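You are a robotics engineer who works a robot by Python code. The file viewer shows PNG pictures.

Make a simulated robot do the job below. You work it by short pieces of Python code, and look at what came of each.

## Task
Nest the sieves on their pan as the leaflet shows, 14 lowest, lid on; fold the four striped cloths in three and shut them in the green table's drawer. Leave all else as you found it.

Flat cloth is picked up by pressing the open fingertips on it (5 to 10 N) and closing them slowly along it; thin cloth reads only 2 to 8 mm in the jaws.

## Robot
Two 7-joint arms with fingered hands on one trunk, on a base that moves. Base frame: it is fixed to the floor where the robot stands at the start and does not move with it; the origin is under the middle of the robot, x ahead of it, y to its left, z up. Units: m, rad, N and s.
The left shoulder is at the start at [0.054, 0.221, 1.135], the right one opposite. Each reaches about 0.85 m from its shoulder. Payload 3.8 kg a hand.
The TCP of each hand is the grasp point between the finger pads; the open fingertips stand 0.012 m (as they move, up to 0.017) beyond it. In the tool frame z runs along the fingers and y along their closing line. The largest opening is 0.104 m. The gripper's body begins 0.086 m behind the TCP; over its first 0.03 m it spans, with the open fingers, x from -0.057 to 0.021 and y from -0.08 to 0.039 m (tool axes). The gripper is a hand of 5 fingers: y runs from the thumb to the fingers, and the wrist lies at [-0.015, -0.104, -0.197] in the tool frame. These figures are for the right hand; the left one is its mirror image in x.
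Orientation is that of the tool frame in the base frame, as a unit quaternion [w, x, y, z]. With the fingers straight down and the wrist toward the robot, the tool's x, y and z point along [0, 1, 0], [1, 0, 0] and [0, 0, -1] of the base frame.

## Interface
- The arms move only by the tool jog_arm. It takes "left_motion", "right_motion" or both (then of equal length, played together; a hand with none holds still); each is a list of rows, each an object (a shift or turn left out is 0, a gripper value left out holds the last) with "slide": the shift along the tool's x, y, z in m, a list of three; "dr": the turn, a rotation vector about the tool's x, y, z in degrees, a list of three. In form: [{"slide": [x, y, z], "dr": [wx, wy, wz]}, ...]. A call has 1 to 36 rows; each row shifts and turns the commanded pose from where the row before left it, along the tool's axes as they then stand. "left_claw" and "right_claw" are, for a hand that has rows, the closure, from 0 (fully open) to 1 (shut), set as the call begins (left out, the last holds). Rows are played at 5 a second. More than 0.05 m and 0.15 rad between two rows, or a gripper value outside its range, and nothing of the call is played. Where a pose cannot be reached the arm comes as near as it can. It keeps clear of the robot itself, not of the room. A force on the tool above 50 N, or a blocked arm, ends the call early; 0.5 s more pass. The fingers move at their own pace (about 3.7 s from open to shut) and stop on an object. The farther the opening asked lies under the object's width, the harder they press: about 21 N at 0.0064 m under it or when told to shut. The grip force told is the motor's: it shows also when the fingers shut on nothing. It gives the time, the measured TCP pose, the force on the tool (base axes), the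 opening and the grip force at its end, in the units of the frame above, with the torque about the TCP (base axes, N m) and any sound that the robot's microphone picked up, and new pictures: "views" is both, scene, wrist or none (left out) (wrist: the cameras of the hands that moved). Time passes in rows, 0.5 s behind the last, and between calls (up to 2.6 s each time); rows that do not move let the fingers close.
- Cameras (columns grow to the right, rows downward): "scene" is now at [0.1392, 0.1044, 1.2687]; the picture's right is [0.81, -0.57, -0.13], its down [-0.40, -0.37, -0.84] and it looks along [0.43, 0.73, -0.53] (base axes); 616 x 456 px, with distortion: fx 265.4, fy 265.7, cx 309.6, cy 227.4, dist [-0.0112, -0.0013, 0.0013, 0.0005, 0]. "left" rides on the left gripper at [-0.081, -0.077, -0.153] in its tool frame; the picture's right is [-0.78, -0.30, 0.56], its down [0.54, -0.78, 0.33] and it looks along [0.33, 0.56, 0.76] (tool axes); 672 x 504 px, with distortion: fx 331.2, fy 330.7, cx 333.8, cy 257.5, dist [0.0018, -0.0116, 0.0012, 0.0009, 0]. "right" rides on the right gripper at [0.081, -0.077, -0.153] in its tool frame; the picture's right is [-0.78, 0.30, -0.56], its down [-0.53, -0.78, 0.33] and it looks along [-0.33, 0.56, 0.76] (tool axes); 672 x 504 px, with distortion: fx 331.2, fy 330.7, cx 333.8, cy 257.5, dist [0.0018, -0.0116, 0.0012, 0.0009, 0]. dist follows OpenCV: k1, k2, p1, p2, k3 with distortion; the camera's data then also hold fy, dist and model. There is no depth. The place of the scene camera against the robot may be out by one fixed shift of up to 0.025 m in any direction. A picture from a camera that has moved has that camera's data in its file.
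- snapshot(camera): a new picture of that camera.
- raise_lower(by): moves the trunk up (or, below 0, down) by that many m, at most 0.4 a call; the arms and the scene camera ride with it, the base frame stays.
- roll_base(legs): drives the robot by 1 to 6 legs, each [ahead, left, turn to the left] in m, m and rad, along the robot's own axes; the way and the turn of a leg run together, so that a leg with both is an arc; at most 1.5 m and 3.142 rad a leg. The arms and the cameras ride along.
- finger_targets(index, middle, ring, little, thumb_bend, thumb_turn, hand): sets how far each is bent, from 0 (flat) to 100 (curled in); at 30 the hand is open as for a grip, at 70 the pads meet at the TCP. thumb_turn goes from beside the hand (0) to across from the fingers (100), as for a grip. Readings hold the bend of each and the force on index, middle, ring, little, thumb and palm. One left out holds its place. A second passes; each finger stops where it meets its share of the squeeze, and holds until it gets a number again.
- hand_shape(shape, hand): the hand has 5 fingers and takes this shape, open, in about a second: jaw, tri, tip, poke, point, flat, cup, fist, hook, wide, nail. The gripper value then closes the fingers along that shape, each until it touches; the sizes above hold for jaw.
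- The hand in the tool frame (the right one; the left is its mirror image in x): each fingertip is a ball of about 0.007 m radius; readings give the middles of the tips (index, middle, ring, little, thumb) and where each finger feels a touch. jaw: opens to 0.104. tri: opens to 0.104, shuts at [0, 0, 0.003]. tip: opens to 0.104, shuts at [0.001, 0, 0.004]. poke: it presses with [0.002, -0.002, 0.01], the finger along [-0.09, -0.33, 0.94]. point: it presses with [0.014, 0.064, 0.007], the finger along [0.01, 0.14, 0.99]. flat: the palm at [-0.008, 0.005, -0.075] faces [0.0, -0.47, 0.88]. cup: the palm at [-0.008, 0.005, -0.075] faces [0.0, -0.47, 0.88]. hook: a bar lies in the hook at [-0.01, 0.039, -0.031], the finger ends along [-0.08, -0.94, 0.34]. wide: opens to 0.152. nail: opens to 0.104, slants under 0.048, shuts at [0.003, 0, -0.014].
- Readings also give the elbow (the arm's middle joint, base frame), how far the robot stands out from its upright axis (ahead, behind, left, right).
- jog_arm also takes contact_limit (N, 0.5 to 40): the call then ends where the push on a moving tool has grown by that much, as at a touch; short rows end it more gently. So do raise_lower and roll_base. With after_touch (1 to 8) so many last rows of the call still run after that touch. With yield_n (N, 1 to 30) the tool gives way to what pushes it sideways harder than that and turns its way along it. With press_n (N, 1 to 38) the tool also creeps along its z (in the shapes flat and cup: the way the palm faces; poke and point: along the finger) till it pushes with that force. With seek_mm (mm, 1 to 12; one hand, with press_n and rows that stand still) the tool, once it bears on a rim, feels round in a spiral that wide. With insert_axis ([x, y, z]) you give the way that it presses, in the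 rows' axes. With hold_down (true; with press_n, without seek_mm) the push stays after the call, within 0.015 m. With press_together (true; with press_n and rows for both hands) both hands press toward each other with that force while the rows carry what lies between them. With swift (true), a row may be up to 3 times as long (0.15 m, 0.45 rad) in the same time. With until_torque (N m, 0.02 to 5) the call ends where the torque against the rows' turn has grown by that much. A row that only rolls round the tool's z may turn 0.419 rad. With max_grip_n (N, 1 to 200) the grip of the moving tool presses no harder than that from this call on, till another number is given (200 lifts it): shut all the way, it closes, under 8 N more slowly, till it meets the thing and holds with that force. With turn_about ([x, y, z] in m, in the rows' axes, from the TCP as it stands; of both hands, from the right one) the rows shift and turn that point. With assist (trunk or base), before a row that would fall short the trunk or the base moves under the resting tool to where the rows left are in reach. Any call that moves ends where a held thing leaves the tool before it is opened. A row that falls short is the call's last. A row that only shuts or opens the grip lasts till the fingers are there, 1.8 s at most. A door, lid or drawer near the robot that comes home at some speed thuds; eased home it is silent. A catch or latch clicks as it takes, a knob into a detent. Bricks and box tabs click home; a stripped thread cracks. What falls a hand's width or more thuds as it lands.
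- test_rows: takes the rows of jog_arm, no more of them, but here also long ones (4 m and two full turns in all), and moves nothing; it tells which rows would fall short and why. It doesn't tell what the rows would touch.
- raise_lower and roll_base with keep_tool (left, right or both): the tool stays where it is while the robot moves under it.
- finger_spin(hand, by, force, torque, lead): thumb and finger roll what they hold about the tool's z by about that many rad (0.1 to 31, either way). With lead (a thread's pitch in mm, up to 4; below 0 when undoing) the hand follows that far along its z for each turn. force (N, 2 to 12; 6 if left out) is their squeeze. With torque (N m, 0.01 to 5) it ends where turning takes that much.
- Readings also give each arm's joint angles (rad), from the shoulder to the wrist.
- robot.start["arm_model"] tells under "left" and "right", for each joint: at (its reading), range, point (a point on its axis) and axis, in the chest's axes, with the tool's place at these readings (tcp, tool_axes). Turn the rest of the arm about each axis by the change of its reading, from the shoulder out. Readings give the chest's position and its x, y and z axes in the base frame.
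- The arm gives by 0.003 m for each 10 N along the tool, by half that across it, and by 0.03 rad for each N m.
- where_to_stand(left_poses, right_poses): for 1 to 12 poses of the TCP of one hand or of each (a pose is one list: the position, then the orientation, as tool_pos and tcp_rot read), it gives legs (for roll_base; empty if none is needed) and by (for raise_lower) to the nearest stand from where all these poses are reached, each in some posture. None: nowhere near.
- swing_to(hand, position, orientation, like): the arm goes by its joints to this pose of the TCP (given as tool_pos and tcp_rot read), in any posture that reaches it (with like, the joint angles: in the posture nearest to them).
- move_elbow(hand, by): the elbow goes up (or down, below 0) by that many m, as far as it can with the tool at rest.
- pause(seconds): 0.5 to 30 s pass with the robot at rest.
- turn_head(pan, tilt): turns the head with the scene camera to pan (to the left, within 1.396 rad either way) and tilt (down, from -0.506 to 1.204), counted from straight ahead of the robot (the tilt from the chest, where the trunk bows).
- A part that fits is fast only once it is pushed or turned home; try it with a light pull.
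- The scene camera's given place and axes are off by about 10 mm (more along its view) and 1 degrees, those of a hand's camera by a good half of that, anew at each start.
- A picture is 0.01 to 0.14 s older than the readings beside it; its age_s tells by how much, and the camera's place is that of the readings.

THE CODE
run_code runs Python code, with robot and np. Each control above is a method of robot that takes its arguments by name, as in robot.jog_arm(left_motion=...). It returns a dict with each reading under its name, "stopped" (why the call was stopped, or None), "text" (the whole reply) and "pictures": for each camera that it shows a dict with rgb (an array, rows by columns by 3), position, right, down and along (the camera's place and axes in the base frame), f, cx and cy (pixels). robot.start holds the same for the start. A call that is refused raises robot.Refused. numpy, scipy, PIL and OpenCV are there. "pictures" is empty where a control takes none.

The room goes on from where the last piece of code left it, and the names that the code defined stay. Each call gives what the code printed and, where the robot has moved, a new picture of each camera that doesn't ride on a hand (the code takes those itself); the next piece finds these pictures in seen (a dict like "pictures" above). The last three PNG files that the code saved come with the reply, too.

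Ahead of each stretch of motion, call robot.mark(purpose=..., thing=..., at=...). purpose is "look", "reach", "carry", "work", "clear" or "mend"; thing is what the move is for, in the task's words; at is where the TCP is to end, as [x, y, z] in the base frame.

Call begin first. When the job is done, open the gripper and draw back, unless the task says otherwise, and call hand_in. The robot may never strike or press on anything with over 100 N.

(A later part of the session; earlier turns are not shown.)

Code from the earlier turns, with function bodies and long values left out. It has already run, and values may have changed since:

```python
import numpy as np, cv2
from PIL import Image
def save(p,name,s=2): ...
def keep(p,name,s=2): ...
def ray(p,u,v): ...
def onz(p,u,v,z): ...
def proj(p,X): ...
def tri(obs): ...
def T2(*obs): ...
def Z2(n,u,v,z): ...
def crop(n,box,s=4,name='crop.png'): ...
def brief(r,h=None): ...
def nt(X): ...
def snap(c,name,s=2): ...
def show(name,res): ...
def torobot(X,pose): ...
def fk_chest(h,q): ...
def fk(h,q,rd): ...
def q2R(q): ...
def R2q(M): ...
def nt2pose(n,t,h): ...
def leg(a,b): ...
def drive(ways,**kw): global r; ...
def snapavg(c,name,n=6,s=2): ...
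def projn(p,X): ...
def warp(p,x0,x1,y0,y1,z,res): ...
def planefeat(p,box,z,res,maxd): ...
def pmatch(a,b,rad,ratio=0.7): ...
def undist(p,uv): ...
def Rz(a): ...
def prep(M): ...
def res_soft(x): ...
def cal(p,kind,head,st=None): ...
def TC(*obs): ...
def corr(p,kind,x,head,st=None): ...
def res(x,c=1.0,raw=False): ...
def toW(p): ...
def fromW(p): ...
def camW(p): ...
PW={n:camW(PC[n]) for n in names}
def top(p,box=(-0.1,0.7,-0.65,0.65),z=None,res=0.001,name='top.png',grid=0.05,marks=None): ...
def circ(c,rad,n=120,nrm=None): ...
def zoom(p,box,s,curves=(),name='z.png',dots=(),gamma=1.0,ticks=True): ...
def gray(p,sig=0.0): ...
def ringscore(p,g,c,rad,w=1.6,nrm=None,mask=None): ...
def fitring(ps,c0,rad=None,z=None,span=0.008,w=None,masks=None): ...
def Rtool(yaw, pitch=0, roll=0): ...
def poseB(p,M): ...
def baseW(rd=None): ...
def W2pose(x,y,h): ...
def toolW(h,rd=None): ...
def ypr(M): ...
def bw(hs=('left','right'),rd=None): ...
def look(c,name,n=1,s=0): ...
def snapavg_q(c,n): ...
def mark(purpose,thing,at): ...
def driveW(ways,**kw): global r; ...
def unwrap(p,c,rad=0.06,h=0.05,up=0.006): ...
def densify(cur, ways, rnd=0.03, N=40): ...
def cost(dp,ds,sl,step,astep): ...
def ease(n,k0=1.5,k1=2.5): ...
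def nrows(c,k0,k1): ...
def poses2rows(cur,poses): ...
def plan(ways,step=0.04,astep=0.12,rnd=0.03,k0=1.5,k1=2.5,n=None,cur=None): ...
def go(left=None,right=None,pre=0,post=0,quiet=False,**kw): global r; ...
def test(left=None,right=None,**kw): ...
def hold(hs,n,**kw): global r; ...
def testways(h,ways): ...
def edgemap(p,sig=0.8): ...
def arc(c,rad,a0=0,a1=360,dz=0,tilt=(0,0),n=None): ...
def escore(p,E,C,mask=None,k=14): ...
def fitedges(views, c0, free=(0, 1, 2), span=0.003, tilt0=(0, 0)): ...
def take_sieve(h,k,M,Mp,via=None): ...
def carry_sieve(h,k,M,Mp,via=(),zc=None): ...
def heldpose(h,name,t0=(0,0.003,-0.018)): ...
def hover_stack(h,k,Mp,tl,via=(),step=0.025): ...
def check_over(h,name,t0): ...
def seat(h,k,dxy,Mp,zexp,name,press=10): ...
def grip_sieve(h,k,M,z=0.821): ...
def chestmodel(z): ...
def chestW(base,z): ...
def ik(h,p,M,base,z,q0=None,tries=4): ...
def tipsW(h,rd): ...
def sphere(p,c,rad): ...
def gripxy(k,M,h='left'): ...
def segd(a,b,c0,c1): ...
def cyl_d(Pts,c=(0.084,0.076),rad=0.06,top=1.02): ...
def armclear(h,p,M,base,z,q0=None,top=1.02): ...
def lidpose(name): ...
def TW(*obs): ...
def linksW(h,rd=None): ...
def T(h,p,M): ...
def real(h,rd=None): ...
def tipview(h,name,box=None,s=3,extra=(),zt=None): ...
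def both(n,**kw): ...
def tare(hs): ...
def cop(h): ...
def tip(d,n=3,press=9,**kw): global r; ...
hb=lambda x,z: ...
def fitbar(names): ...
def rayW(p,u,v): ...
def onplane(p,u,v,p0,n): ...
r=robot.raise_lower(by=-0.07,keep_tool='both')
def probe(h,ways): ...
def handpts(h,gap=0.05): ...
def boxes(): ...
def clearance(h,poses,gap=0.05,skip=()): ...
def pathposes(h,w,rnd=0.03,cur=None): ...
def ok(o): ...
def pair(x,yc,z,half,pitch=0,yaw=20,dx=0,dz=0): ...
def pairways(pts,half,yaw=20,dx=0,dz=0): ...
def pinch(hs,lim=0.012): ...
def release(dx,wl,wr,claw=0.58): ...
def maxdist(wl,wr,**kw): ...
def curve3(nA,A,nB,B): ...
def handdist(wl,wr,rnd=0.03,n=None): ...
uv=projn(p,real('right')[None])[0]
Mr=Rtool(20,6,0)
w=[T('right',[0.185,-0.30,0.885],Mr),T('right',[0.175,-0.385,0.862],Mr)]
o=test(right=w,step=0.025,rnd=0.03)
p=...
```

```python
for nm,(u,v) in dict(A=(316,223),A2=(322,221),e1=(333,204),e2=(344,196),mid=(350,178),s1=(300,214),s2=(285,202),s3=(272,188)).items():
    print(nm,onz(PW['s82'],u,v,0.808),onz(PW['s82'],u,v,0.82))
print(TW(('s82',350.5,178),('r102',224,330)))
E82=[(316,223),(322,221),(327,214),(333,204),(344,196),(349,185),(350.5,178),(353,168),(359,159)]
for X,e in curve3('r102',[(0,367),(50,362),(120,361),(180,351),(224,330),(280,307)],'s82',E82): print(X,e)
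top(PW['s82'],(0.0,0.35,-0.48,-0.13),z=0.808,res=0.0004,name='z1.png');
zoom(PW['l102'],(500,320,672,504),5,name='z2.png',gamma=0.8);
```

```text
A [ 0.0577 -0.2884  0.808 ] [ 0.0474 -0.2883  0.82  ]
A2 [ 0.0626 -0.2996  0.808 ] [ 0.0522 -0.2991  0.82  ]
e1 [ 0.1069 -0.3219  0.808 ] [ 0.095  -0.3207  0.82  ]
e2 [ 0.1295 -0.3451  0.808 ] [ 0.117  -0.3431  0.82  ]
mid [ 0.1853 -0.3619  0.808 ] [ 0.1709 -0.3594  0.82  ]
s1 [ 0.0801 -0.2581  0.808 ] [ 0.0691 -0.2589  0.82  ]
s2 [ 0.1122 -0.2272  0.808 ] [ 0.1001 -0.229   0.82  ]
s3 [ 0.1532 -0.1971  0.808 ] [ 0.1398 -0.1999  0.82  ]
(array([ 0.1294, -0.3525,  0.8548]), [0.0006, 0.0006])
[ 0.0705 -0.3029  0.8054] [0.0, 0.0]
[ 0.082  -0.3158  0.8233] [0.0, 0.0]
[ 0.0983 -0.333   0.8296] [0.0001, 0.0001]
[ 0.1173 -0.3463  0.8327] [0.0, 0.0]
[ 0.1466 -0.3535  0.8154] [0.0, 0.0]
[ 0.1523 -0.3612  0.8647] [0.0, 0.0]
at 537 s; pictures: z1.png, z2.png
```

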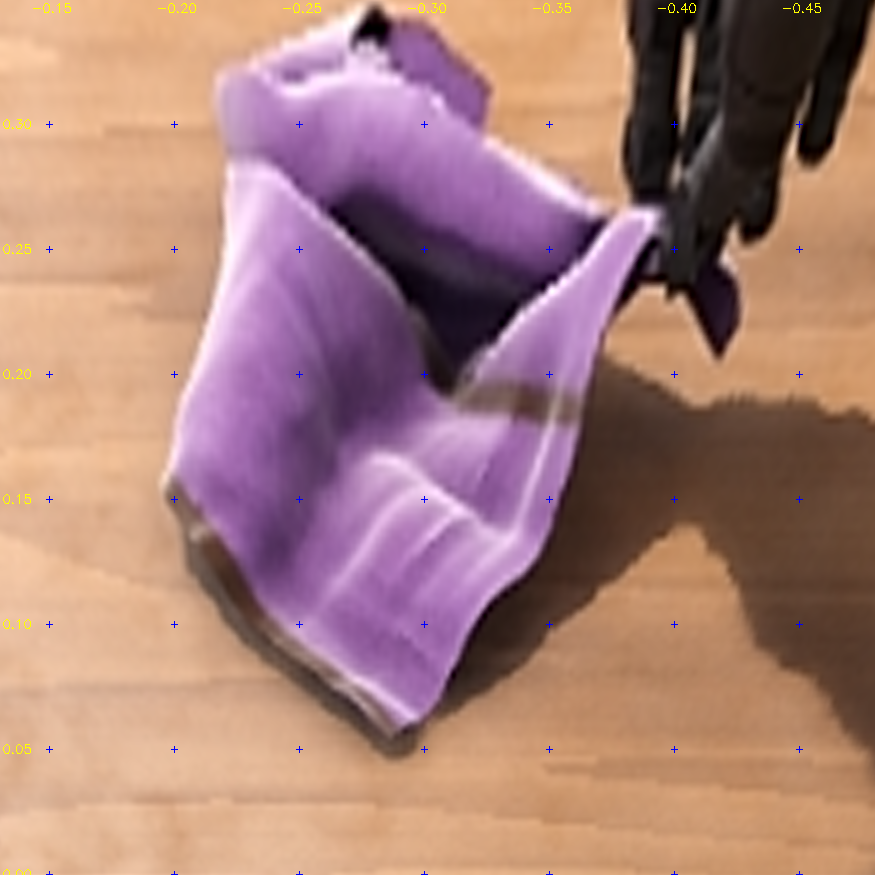

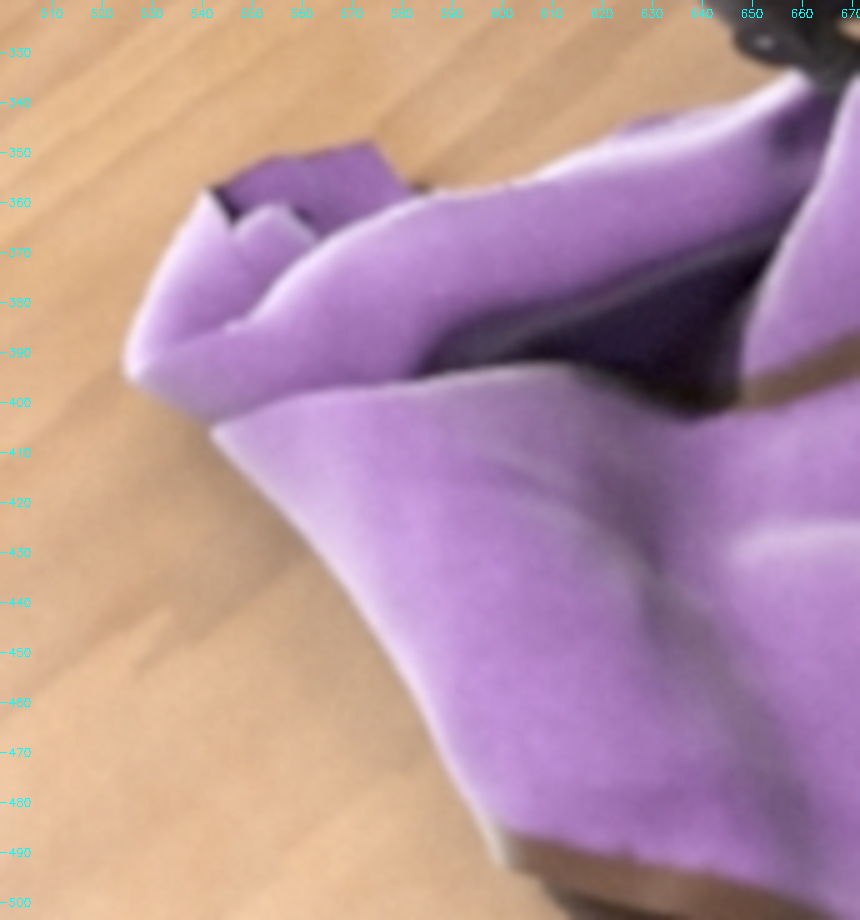

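```python
wr=[T('right',[0.183,-0.405,0.848],Rtool(50,6)),T('right',[0.184,-0.41,0.842],Rtool(58,6))]
wl=[T('left',[0.075,-0.17,1.02],Rtool(-16,22)),T('left',[0.083,-0.25,0.91],Rtool(-6,4)),T('left',[0.085,-0.283,0.868],Rtool(-4,0))]
o=test(left=wl,right=wr,step=0.035)
print(handdist(wl,wr)); print(clearance('left',pathposes('left',wl,0.03)))
def gapLR(pl,Ml,pr,Mr):
    a,ra=handpts('left',0.04); b,rb=handpts('right',0.0)
    return round(float((np.linalg.norm((a@Ml.T+pl)[:,None]-(b@Mr.T+pr)[None],axis=2)-ra[:,None]-rb[None]).min()),3)
print(gapLR(np.array([0.085,-0.287,0.815]),Rtool(-4,0),np.array([0.184,-0.41,0.842]),Rtool(58,6)))
print(armclear('left',[0.085,-0.287,0.815],Rtool(-4,0),baseW(),1.077,r['left_joint angles'],top=1.05))
print(ik('right',[0.184,-0.41,0.842],Rtool(58,6),baseW(),1.077,r['right_joint angles']))
```

```text
12 rows: every row is in reach
left fingertips at the last pose, as now bent (base frame): [[0.746, 0.927, 0.859], [0.75, 0.91, 0.859], [0.753, 0.894, 0.863], [0.754, 0.88, 0.875], [0.805, 0.933, 0.86]]
right fingertips at the last pose, as now bent (base frame): [[0.646, 1.002, 0.838], [0.63, 1.016, 0.836], [0.616, 1.023, 0.841], [0.601, 1.027, 0.853], [0.645, 1.017, 0.839]]
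[0.224, 0.208, 0.191, 0.18, 0.17, 0.16, 0.136, 0.106, 0.086, 0.07, 0.064]
{'top': (0.05, 66, 0), 'front': (0.243, 66, 3), 'lw': (0.187, 63, 2), 'rw': (0.227, 66, 0), 'stack': np.float64(0.147)}
0.056
{'err': 0.0, 'q': array([ 0.93,  0.24, -0.8 ,  1.88,  0.24, -1.7 ,  0.79]), 'elbow': array([-0.182, -0.023,  0.86 ]), 'fore': np.float64(0.176), 'wrist': np.float64(0.245), 'cam': np.float64(0.361)}
(0.0, array([ 1.37,  0.69, -1.04,  1.39,  1.52, -1.07, -0.48]), array([-0.155, -0.681,  0.981]))
at 537 s; pictures: scene
```

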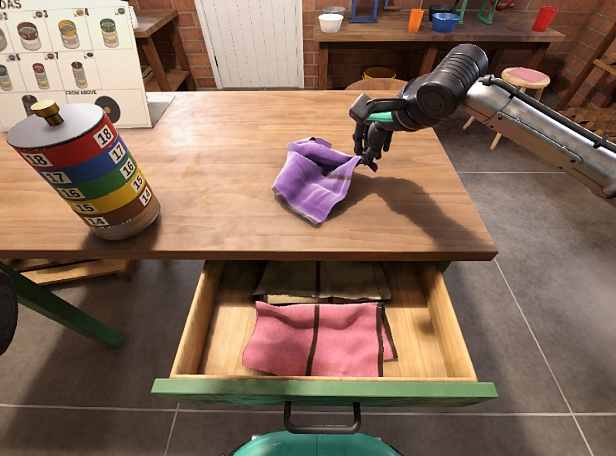

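```python
mark('reach','purple striped cloth',[0.085,-0.283,0.868])
if ok(o):
    go(left=wl,right=wr,step=0.035,left_claw=0.64,post=1)
look('scene','s83',3); look('right','r103',2)
a=tipview('left','l103',box=(200,180,560,500),s=3); Image.fromarray(a).save('z1.png')
save(PW['r103'],'r103.png',1)
print(real('left'),real('right'))
```

```text
t 539.9 stopped None base [-0.458  -0.2948  0.0022] chest [-0.4171 -0.2966  1.0769] pitch 0.238
  left [ 0.086  -0.2878  0.8627] ypr [-4.   0.5 -0.3] F [0.2 0.  0.4] T [-0.01  0.05  0.  ] gap 0.0371 grip 0.0 [0.1, 0.0, 0.1, 0.0, 0.0, 0.1] q [1.012, 0.216, -0.766, 1.913, 0.283, -1.805, 0.782]
  right [ 0.1906 -0.4109  0.8408] ypr [57.8  6.2 -0.1] F [-0.5  0.2 -0.1] T [-0.01 -0.08 -0.04] gap 0.0 grip 21.3 [0.0, 0.1, 0.0, 0.0, 0.0, 0.1] q [1.335, 0.661, -0.965, 1.386, 1.473, -1.096, -0.485]
  >> left joints allow a turn about the tool's z of: [3.491, -0.349]
  >> right joints allow a turn about the tool's z of: [2.967, -1.047]
[ 0.0862 -0.2848  0.8687] [ 0.1843 -0.4106  0.8415]
at 540 s; pictures: scene, z1.png, r103.png
```

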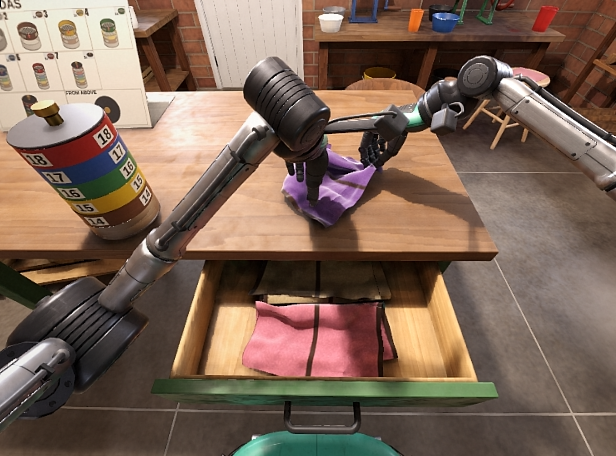

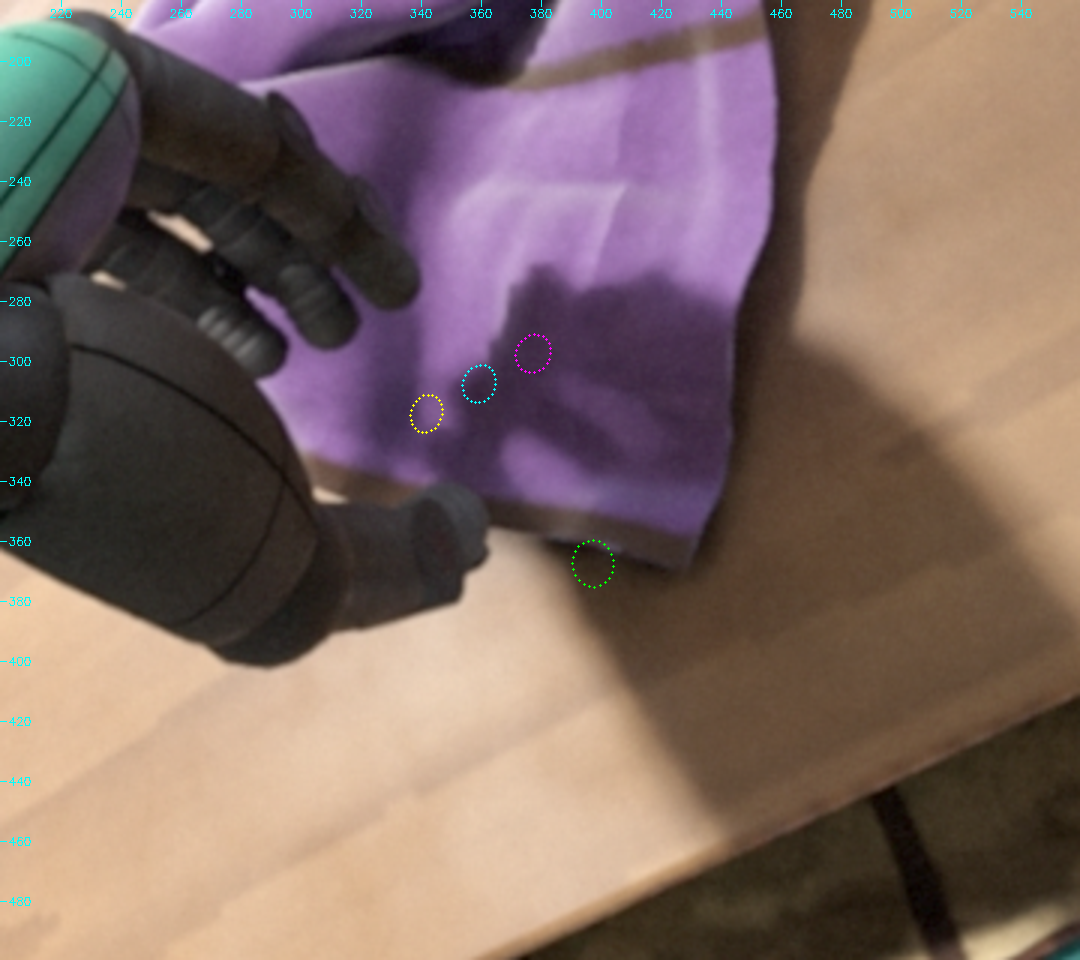

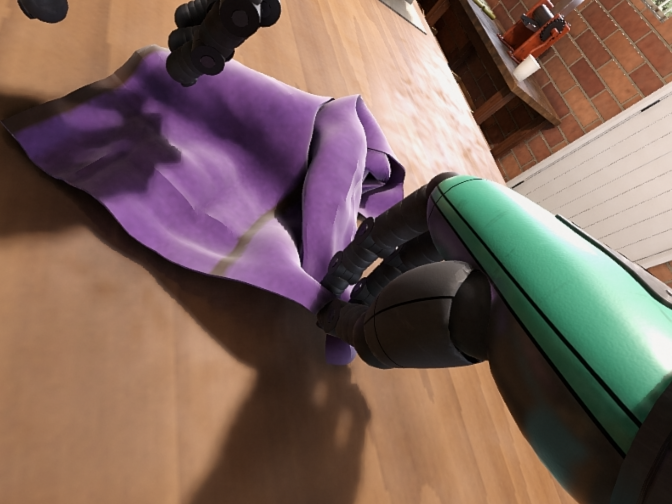

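```python
print(TW(('l103',428,370),('r103',2,122)))
print('mid',TW(('l103',454,190),('r103',217,274)))
for nm,(u,v) in dict(A=(428,370),e0=(441,340),e1=(444,290),e2=(457,240),s1=(395,360),s2=(365,354),s3=(310,340)).items(): print(nm,onz(PW['l103'],u,v,0.807),onz(PW['l103'],u,v,0.815))
top(PW['l103'],(0.02,0.2,-0.42,-0.22),z=0.808,res=0.00025,name='z1.png',grid=0.02);
```

```text
(array([ 0.0447, -0.304 ,  0.8114]), [0.002, 0.002])
mid (array([ 0.1311, -0.3825,  0.8272]), [0.0014, 0.0014])
A [ 0.0475 -0.3015  0.807 ] [ 0.0456 -0.3036  0.815 ]
e0 [ 0.0592 -0.3184  0.807 ] [ 0.0568 -0.3199  0.815 ]
e1 [ 0.0861 -0.3376  0.807 ] [ 0.0828 -0.3384  0.815 ]
e2 [ 0.1114 -0.364   0.807 ] [ 0.1071 -0.3638  0.815 ]
s1 [ 0.0635 -0.2846  0.807 ] [ 0.061  -0.2874  0.815 ]
s2 [ 0.0782 -0.2662  0.807 ] [ 0.0751 -0.2696  0.815 ]
s3 [ 0.1128 -0.2265  0.807 ] [ 0.1084 -0.2314  0.815 ]
at 540 s; pictures: z1.png
```

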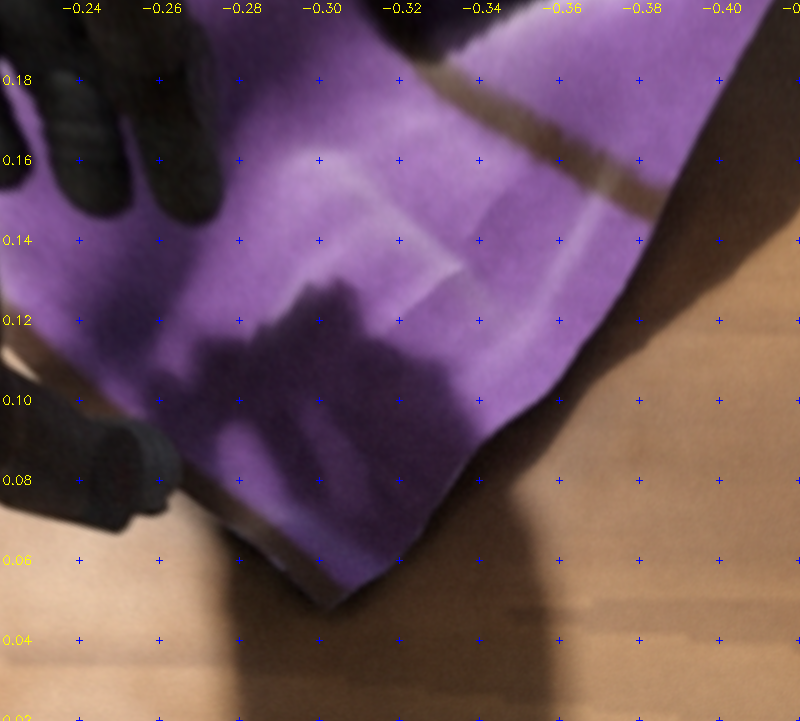

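```python
Ml=Rtool(-7,0)
print(gapLR(np.array([0.081,-0.309,0.815]),Ml,real('right'),toolW('right')[1]))
w=[T('left',[0.081,-0.308,0.845],Ml),T('left',[0.081,-0.309,0.821],Ml)]
o=test(left=w,step=0.02,rnd=0.015)
if ok(o):
    mark('reach','purple striped cloth',[0.081,-0.309,0.814])
    go(left=w,step=0.02,rnd=0.015)
    a=tipview('left','l104',box=(230,200,510,460),s=3)
    pinch(['left'],0.012)
    b=tipview('left','l105',box=(230,200,510,460),s=3)
    Image.fromarray(np.hstack([a,b])).save('z1.png')
```

```text
0.048
5 rows: every row is in reach
left fingertips at the last pose, as now bent (base frame): [[0.748, 0.954, 0.811], [0.751, 0.937, 0.811], [0.752, 0.92, 0.815], [0.753, 0.906, 0.827], [0.802, 0.956, 0.812]]
t 541.3 stopped None base [-0.458  -0.2948  0.0022] chest [-0.417  -0.2965  1.0765] pitch 0.239
  left [ 0.0806 -0.3122  0.8155] ypr [-6.9 -0.3  0.2] F [ 0.4 -0.1  0.5] T [0.01 0.09 0.01] gap 0.0371 grip 0.0 [0.0, 0.0, 0.0, 0.0, 0.0, 0.1] q [0.997, 0.239, -0.887, 1.861, 0.291, -1.688, 0.834]
  >> left joints allow a turn about the tool's z of: [2.967, -2.269]
t 542.4 stopped None base [-0.458  -0.2948  0.0022] chest [-0.4177 -0.2965  1.0766] pitch 0.238
  left [ 0.0807 -0.3125  0.8115] ypr [-6.8  0.2  0.1] F [ 0.8 -0.   9.9] T [0.03 0.   0.02] gap 0.0377 grip 0.2 [0.0, 0.1, 0.0, 0.1, 0.0, 0.1] q [0.986, 0.243, -0.892, 1.861, 0.278, -1.672, 0.838]
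  >> left_mean force: [-0.9, 0.09, 5.01]
  >> right_mean force: [0.31, 0.14, -0.19]
  >> left joints allow a turn about the tool's z of: [2.967, -2.269]
left F [0.4388 0.0863 9.4   ] centre of pressure in tool x,y (mm) [2.8 8.6] gap 0.0377
t 546.1 stopped None base [-0.458  -0.2948  0.0022] chest [-0.4177 -0.2966  1.0765] pitch 0.238
  left [ 0.0805 -0.3125  0.8121] ypr [-6.8  0.1  0.1] F [ 1.4 -0.2  9.7] T [ 0.05  0.07 -0.01] gap 0.0 grip 20.5 [0.0, 0.0, 0.1, 0.1, 0.5, 0.0] q [0.988, 0.239, -0.89, 1.859, 0.279, -1.676, 0.836]
  >> left_mean force: [-0.97, 0.7, 8.89]
  >> left_touch: [-, -, -, -, [-0.002, -0.0133, 0.0135]]
  >> right_mean force: [0.54, 0.15, -0.54]
  >> left joints allow a turn about the tool's z of: [2.967, -2.269]
left [[-0.0069, 0.0074, 0.0041], [0.0123, 0.0036, 0.0035], [0.0283, 0.0006, 0.0004], [0.0416, 0.0022, -0.0127], [0.0009, -0.0081, 0.0042]]
at 546 s; pictures: scene, z1.png
```

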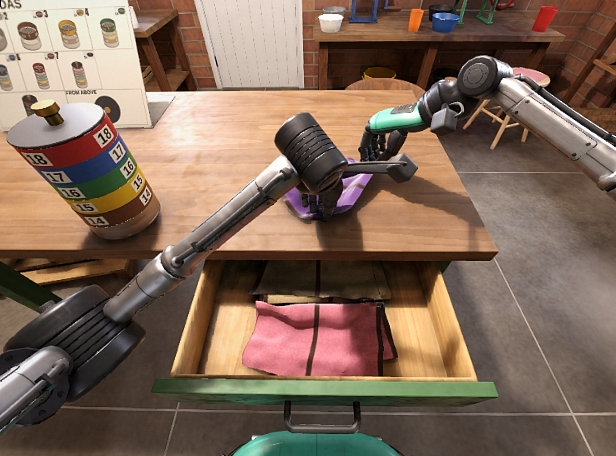

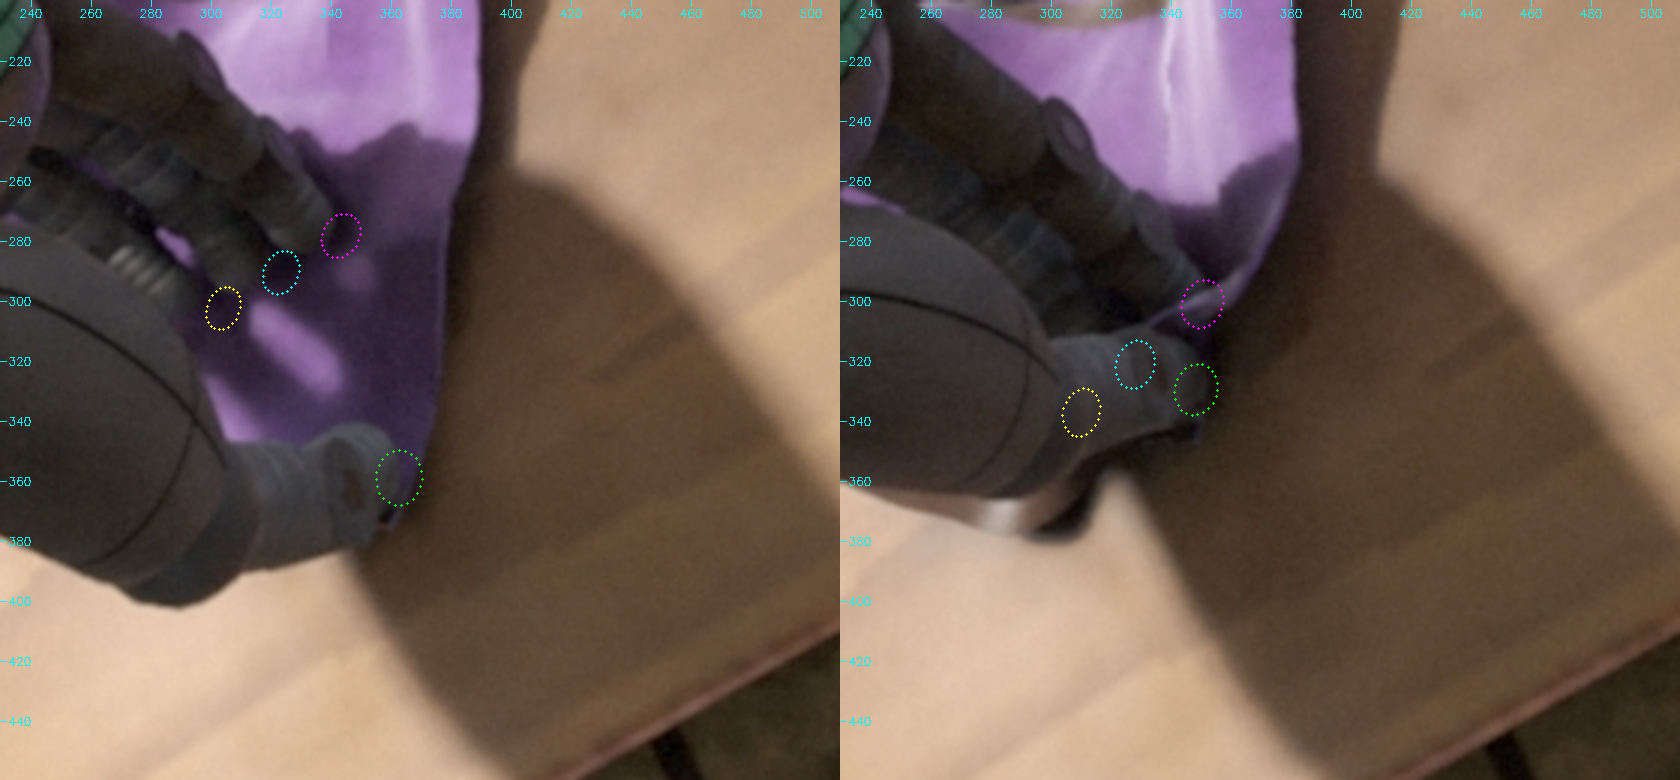

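```python
def pair2(x,y,z,hf,phi,yl,yr,pt,dz=0):
    d=hf*np.array([-np.sin(np.radians(phi)),np.cos(np.radians(phi))])
    return T('left',[x+d[0],y+d[1],z-dz],Rtool(yl,pt)),T('right',[x-d[0],y-d[1],z+dz],Rtool(yr,pt))
def ways2(L):
    P=[pair2(*a) for a in L]; return dict(left=[a for a,b in P],right=[b for a,b in P])
w=ways2([(0.135,-0.358,0.862,0.073,43,-8,56,4,0.004),(0.15,-0.335,0.93,0.075,20,-22,38,8),(0.15,-0.30,1.0,0.076,0,-33,23,12)])
o=test(**w,step=0.025); hd=handdist(w['left'],w['right']); print(hd); print(maxdist(w['left'],w['right']))
if ok(o) and min(hd)>0.02:
    mark('carry','purple striped cloth',[0.15,-0.30,1.17])
    go(**w,step=0.025)
    look('scene','s84',2,2)
    print(r['left_fingertips'],r['right_fingertips'])
```

```text
11 rows: every row is in reach
left fingertips at the last pose, as now bent (base frame): [[0.725, 0.86, 0.986], [0.722, 0.841, 0.986], [0.721, 0.824, 0.988], [0.718, 0.81, 1.001], [0.736, 0.848, 0.983]]
right fingertips at the last pose, as now bent (base frame): [[0.678, 0.983, 0.998], [0.673, 1.003, 0.995], [0.666, 1.016, 1.0], [0.656, 1.029, 1.012], [0.686, 0.995, 0.997]]
[0.055, 0.053, 0.054, 0.056, 0.058, 0.058, 0.06, 0.061]
[0.147 0.145 0.144 0.146 0.148 0.149 0.151 0.152]
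t 548.9 stopped None base [-0.4581 -0.2949  0.0022] chest [-0.4172 -0.2965  1.0777] pitch 0.237
  left [ 0.1507 -0.2271  0.9887] ypr [-33.   11.6  -0.1] F [ 0.4 -0.5  0.3] T [0.06 0.07 0.02] gap 0.0 grip 20.8 [0.0, 0.0, 0.0, 0.0, 0.0, 0.1] q [1.222, 0.407, -0.517, 1.794, 0.829, -1.536, 0.194]
  right [ 0.1561 -0.3795  0.9997] ypr [23.2 11.7 -0.1] F [-0.1 -0.3  0. ] T [ 0.06 -0.02  0.05] gap 0.0 grip 20.8 [0.0, 0.0, 0.0, 0.1, 0.0, 0.0] q [1.576, 0.717, -0.99, 1.824, 1.016, -1.318, 0.588]
  >> left joints allow a turn about the tool's z of: [1.92, -2.967]
  >> right joints allow a turn about the tool's z of: [2.793, -2.094]
[[-0.0069, 0.0074, 0.0041], [0.0126, 0.0047, 0.0047], [0.0283, 0.0006, 0.0004], [0.0416, 0.0022, -0.0127], [0.0004, -0.0079, 0.0051]] [[0.0067, 0.0133, 0.0032], [-0.0119, 0.0037, 0.0051], [-0.0272, 0.0017, -0.0005], [-0.0429, 0.0041, -0.0114], [0.002, 0.001, 0.0017]]
at 549 s; pictures: scene, s84.png
```

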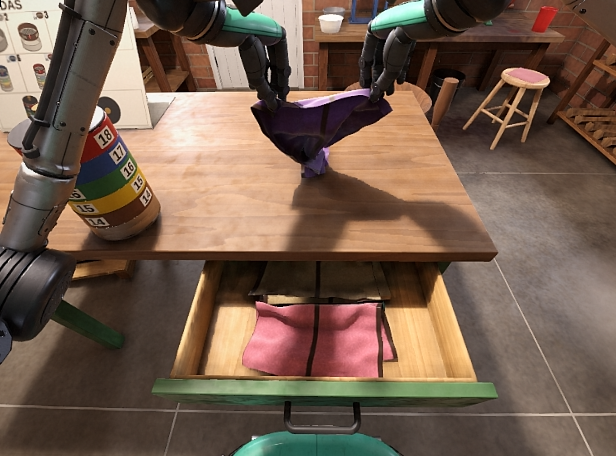

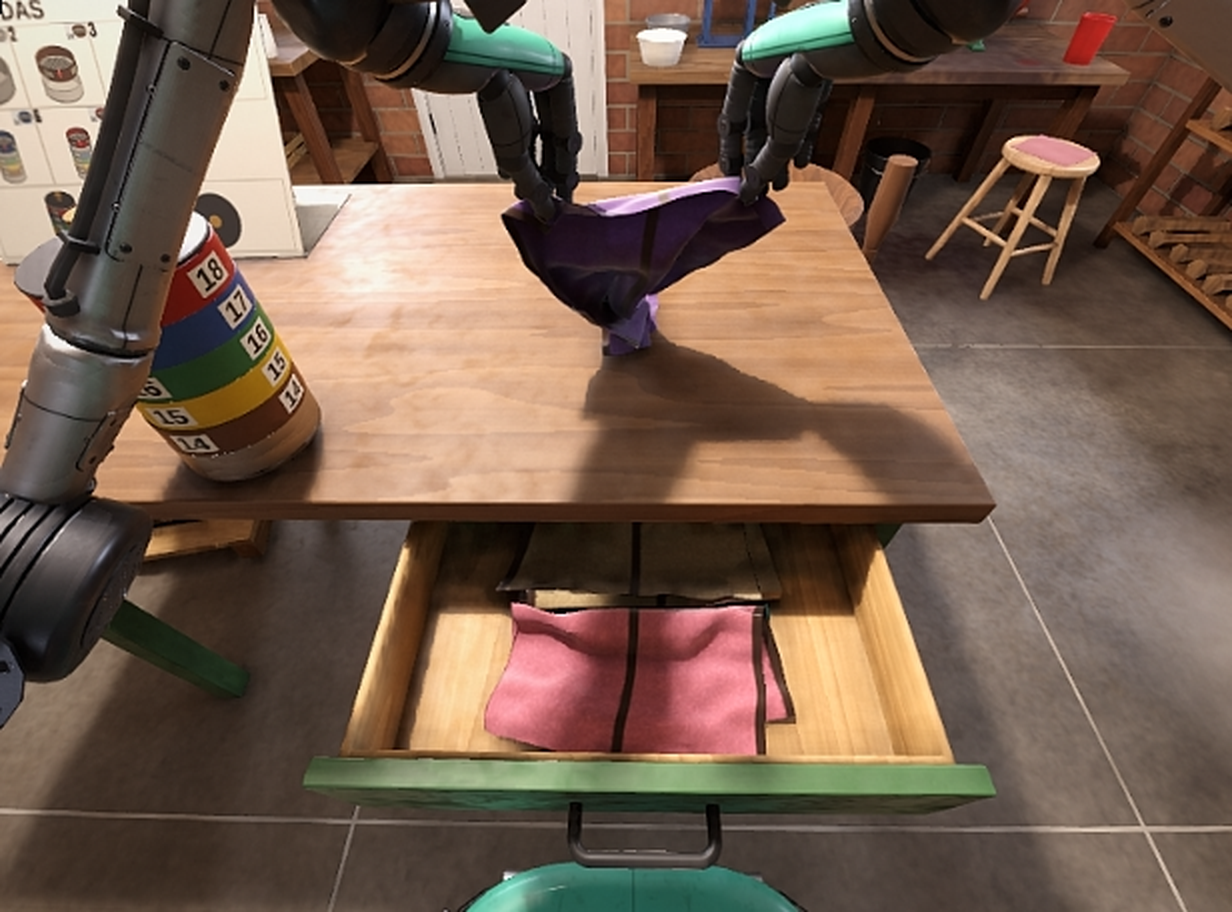

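```python
r=robot.raise_lower(by=0.17); bw(['left','right'])
look('scene','s85',3,2); look('left','l106',2); look('right','r106',2)
Image.fromarray(np.hstack([PW['l106']['rgb'],PW['r106']['rgb']])).save('z1.png')
print(real('left'),real('right'))
```

```text
t 552.0 stopped None base [-0.458  -0.2948  0.0022] chest [-0.4709 -0.2966  1.2537] pitch 0.048
  left [ 0.1514 -0.2268  1.1574] ypr [-33.1  11.9  -0.3] F [ 0.6 -0.3  0. ] T [0.02 0.08 0.  ] gap 0.0 grip 21.7 [0.0, 0.0, 0.0, 0.1, 0.0, 0.1] q [1.08, 0.342, -0.531, 1.564, 0.808, -1.426, 0.075]
  right [ 0.1574 -0.3792  1.1679] ypr [23.2 11.8 -0.1] F [-0.4 -0.6  0. ] T [ 0.06 -0.03  0.04] gap 0.0 grip 20.9 [0.0, 0.0, 0.0, 0.0, 0.0, 0.1] q [1.208, 0.487, -0.738, 1.6, 0.827, -1.374, 0.356]
[ 0.152  -0.2236  1.1633] [ 0.1523 -0.3754  1.1683]
at 553 s; pictures: scene, s85.png, z1.png
```

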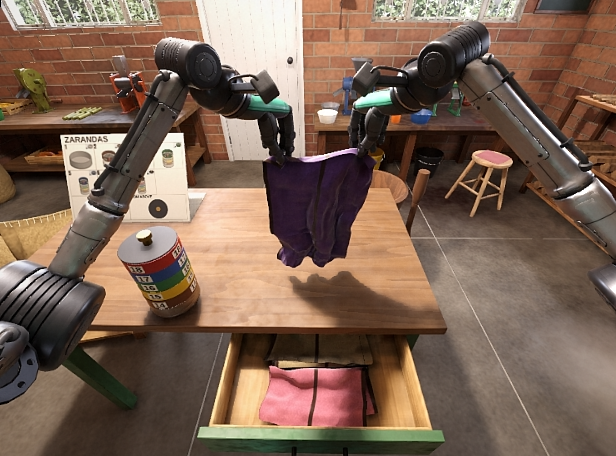

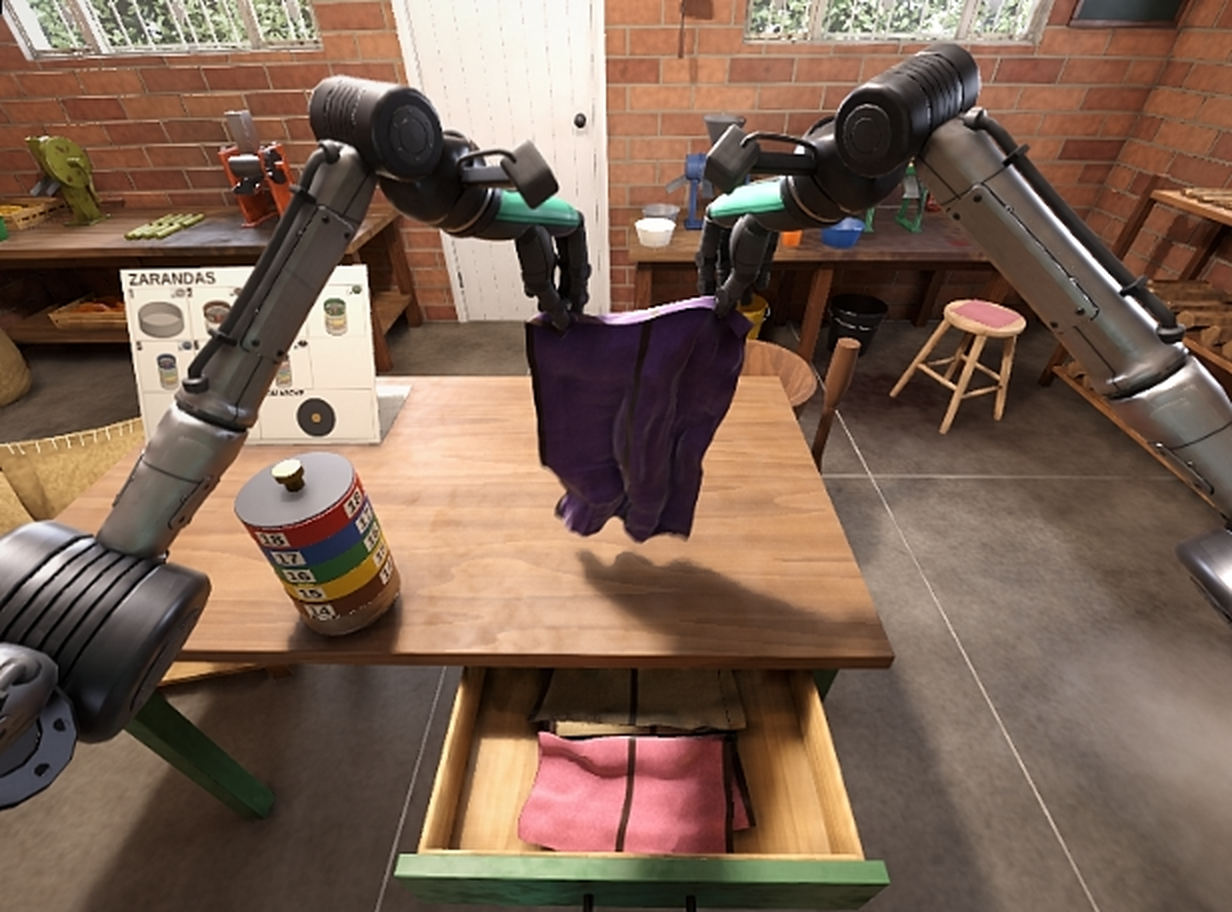

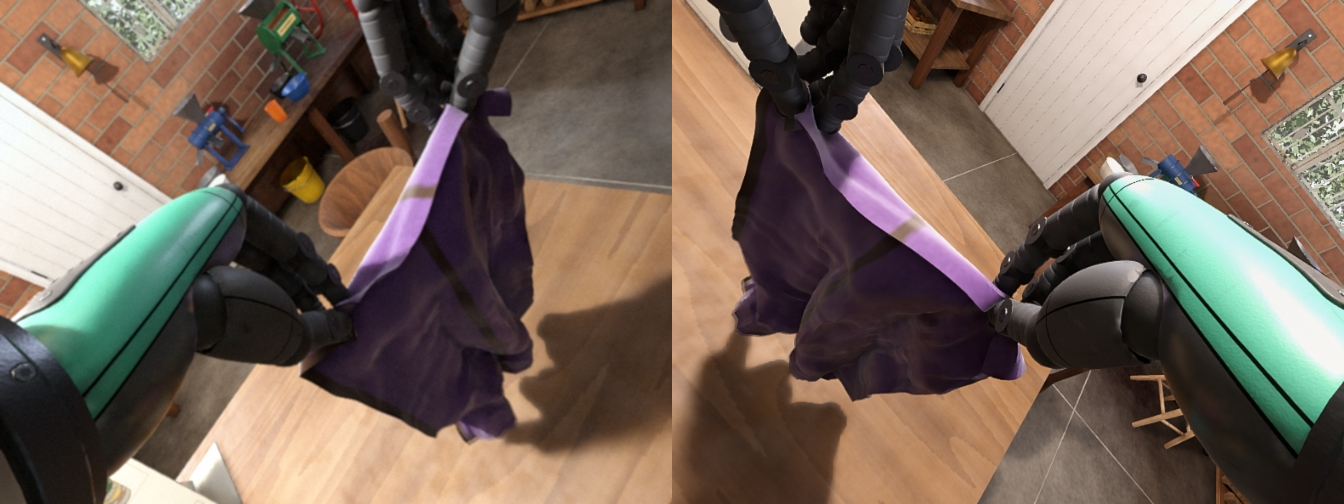

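```python
p=PW['s85']
cur=[np.array([[0.16,y,z] for y in np.linspace(-0.18,-0.42,25)]) for z in (1.165,1.065,0.965,0.865)]
zoom(p,(245,135,395,285),7,cur,'z1.png',gamma=0.5)
a=zoom(PW['l106'],(280,70,560,460),3,name=None,gamma=0.5); b=zoom(PW['r106'],(40,70,370,460),3,name=None,gamma=0.5)
Image.fromarray(np.hstack([a,b])).save('z2.png')
```

```text
at 553 s; pictures: z1.png, z2.png
```

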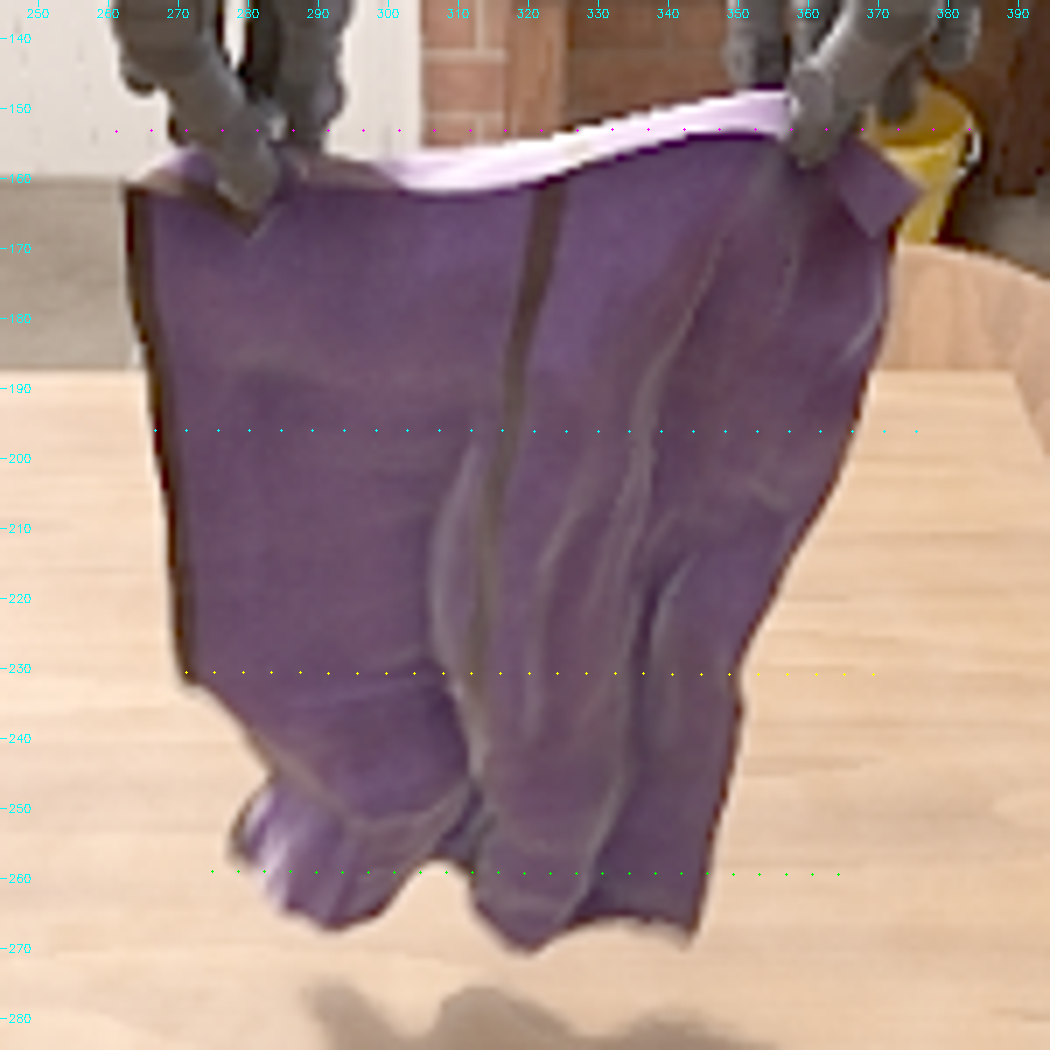

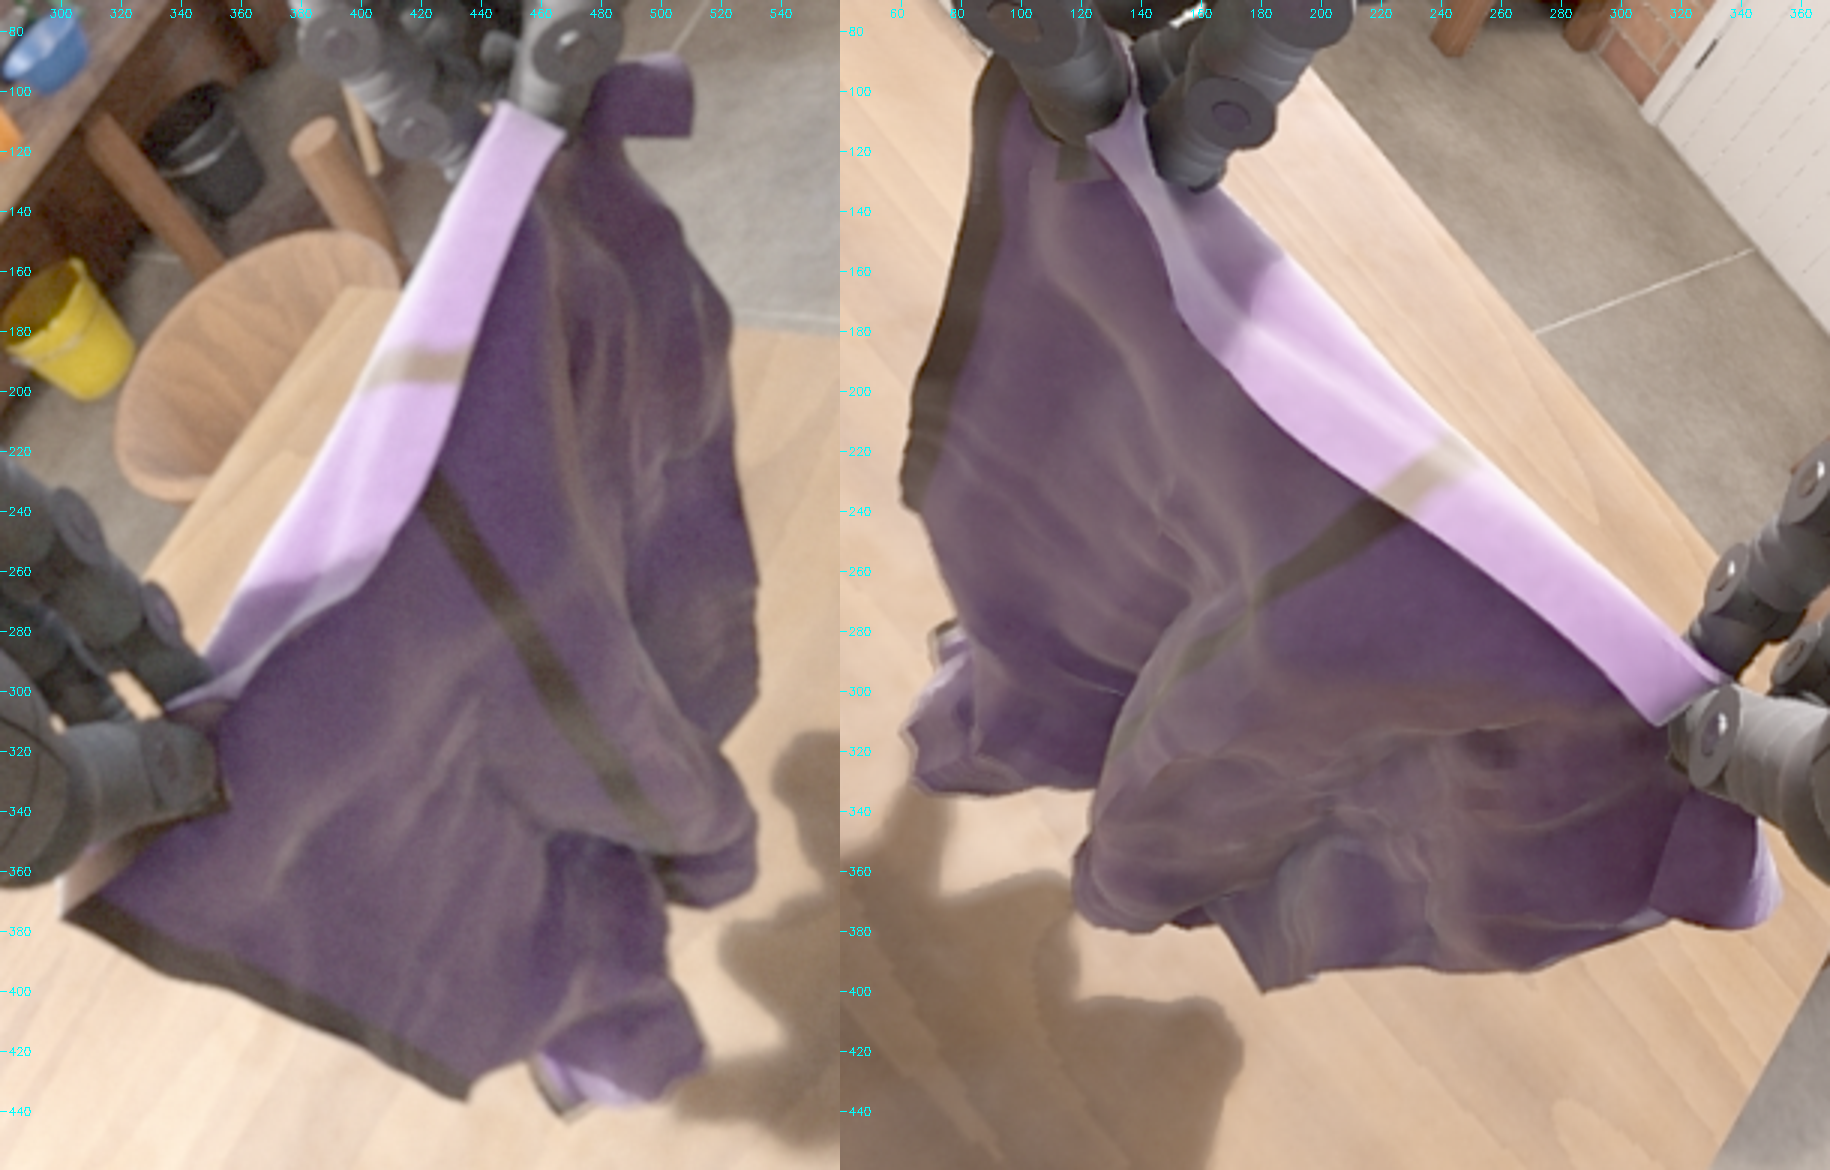

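```python
hf=0.0785; yp=-0.30
def pw(L,yl=-33,yr=23,dz=0.003): return ways2([(x,yp,z,hf,0,yl,yr,pt,dz) for x,z,pt in L])
w1=pw([(0.25,1.172,22),(0.335,1.16,28)])
o=test(**w1,step=0.035); print(handdist(w1['left'],w1['right']))
if ok(o):
    mark('work','purple striped cloth',[0.0,yp,0.835])
    go(**w1,step=0.035)
    w=pw([(0.29,1.124,26),(0.235,1.087,22),(0.17,1.022,16),(0.09,0.922,10),(0.025,0.85,6),(-0.012,0.832,5)])
    o=test(**w,step=0.022); print({h:clearance(h,pathposes(h,w[h],0.03),gap=0) for h in w})
    look('scene','s86',2,2)
```

```text
7 rows: every row is in reach
left fingertips at the last pose, as now bent (base frame): [[0.547, 0.81, 1.153], [0.542, 0.791, 1.151], [0.544, 0.774, 1.152], [0.544, 0.759, 1.164], [0.558, 0.799, 1.146]]
right fingertips at the last pose, as now bent (base frame): [[0.501, 0.937, 1.167], [0.495, 0.957, 1.162], [0.489, 0.971, 1.166], [0.482, 0.986, 1.177], [0.508, 0.949, 1.163]]
[0.066, 0.074, 0.082, 0.088, 0.092, 0.095, 0.096]
t 557.2 stopped None base [-0.4582 -0.2949  0.0022] chest [-0.4717 -0.2967  1.2538] pitch 0.047
  left [ 0.3345 -0.2261  1.1532] ypr [-33.2  27.9  -0. ] F [ 0.2 -0.7  0.4] T [0.04 0.08 0.01] gap 0.0 grip 20.9 [0.1, 0.1, 0.0, 0.0, 0.0, 0.0] q [1.555, -0.023, -0.375, 0.215, 1.047, -0.742, -0.747]
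  right [ 0.3386 -0.3824  1.1648] ypr [22.8 27.9  0.3] F [ 0.2 -1.5  0. ] T [0.15 0.02 0.22] gap 0.0 grip 21.4 [0.0, 0.0, 0.0, 0.1, 0.0, 0.1] q [1.428, 0.131, -0.677, 0.618, 0.899, -0.735, -0.183]
  >> left joints allow a turn about the tool's z of: [0.0, 0.0]
  >> right joints allow a turn about the tool's z of: [1.047, -0.175]
24 rows: every row is in reach
left fingertips at the last pose, as now bent (base frame): [[0.883, 0.9, 0.819], [0.879, 0.882, 0.818], [0.88, 0.865, 0.822], [0.875, 0.852, 0.835], [0.895, 0.889, 0.818]]
right fingertips at the last pose, as now bent (base frame): [[0.833, 1.03, 0.831], [0.828, 1.05, 0.829], [0.821, 1.063, 0.833], [0.81, 1.075, 0.846], [0.84, 1.042, 0.832]]
{'left': {'top': (0.013, 62, 0), 'front': (0.155, 62, 8), 'lw': (0.121, 62, 2), 'rw': (0.261, 62, 4), 'stack': np.float64(0.14)}, 'right': {'top': (0.023, 62, 0), 'front': (0.165, 62, 8), 'lw': (0.279, 62, 4), 'rw': (0.118, 62, 2), 'stack': np.float64(0.356)}}
at 557 s; pictures: scene, s86.png
```

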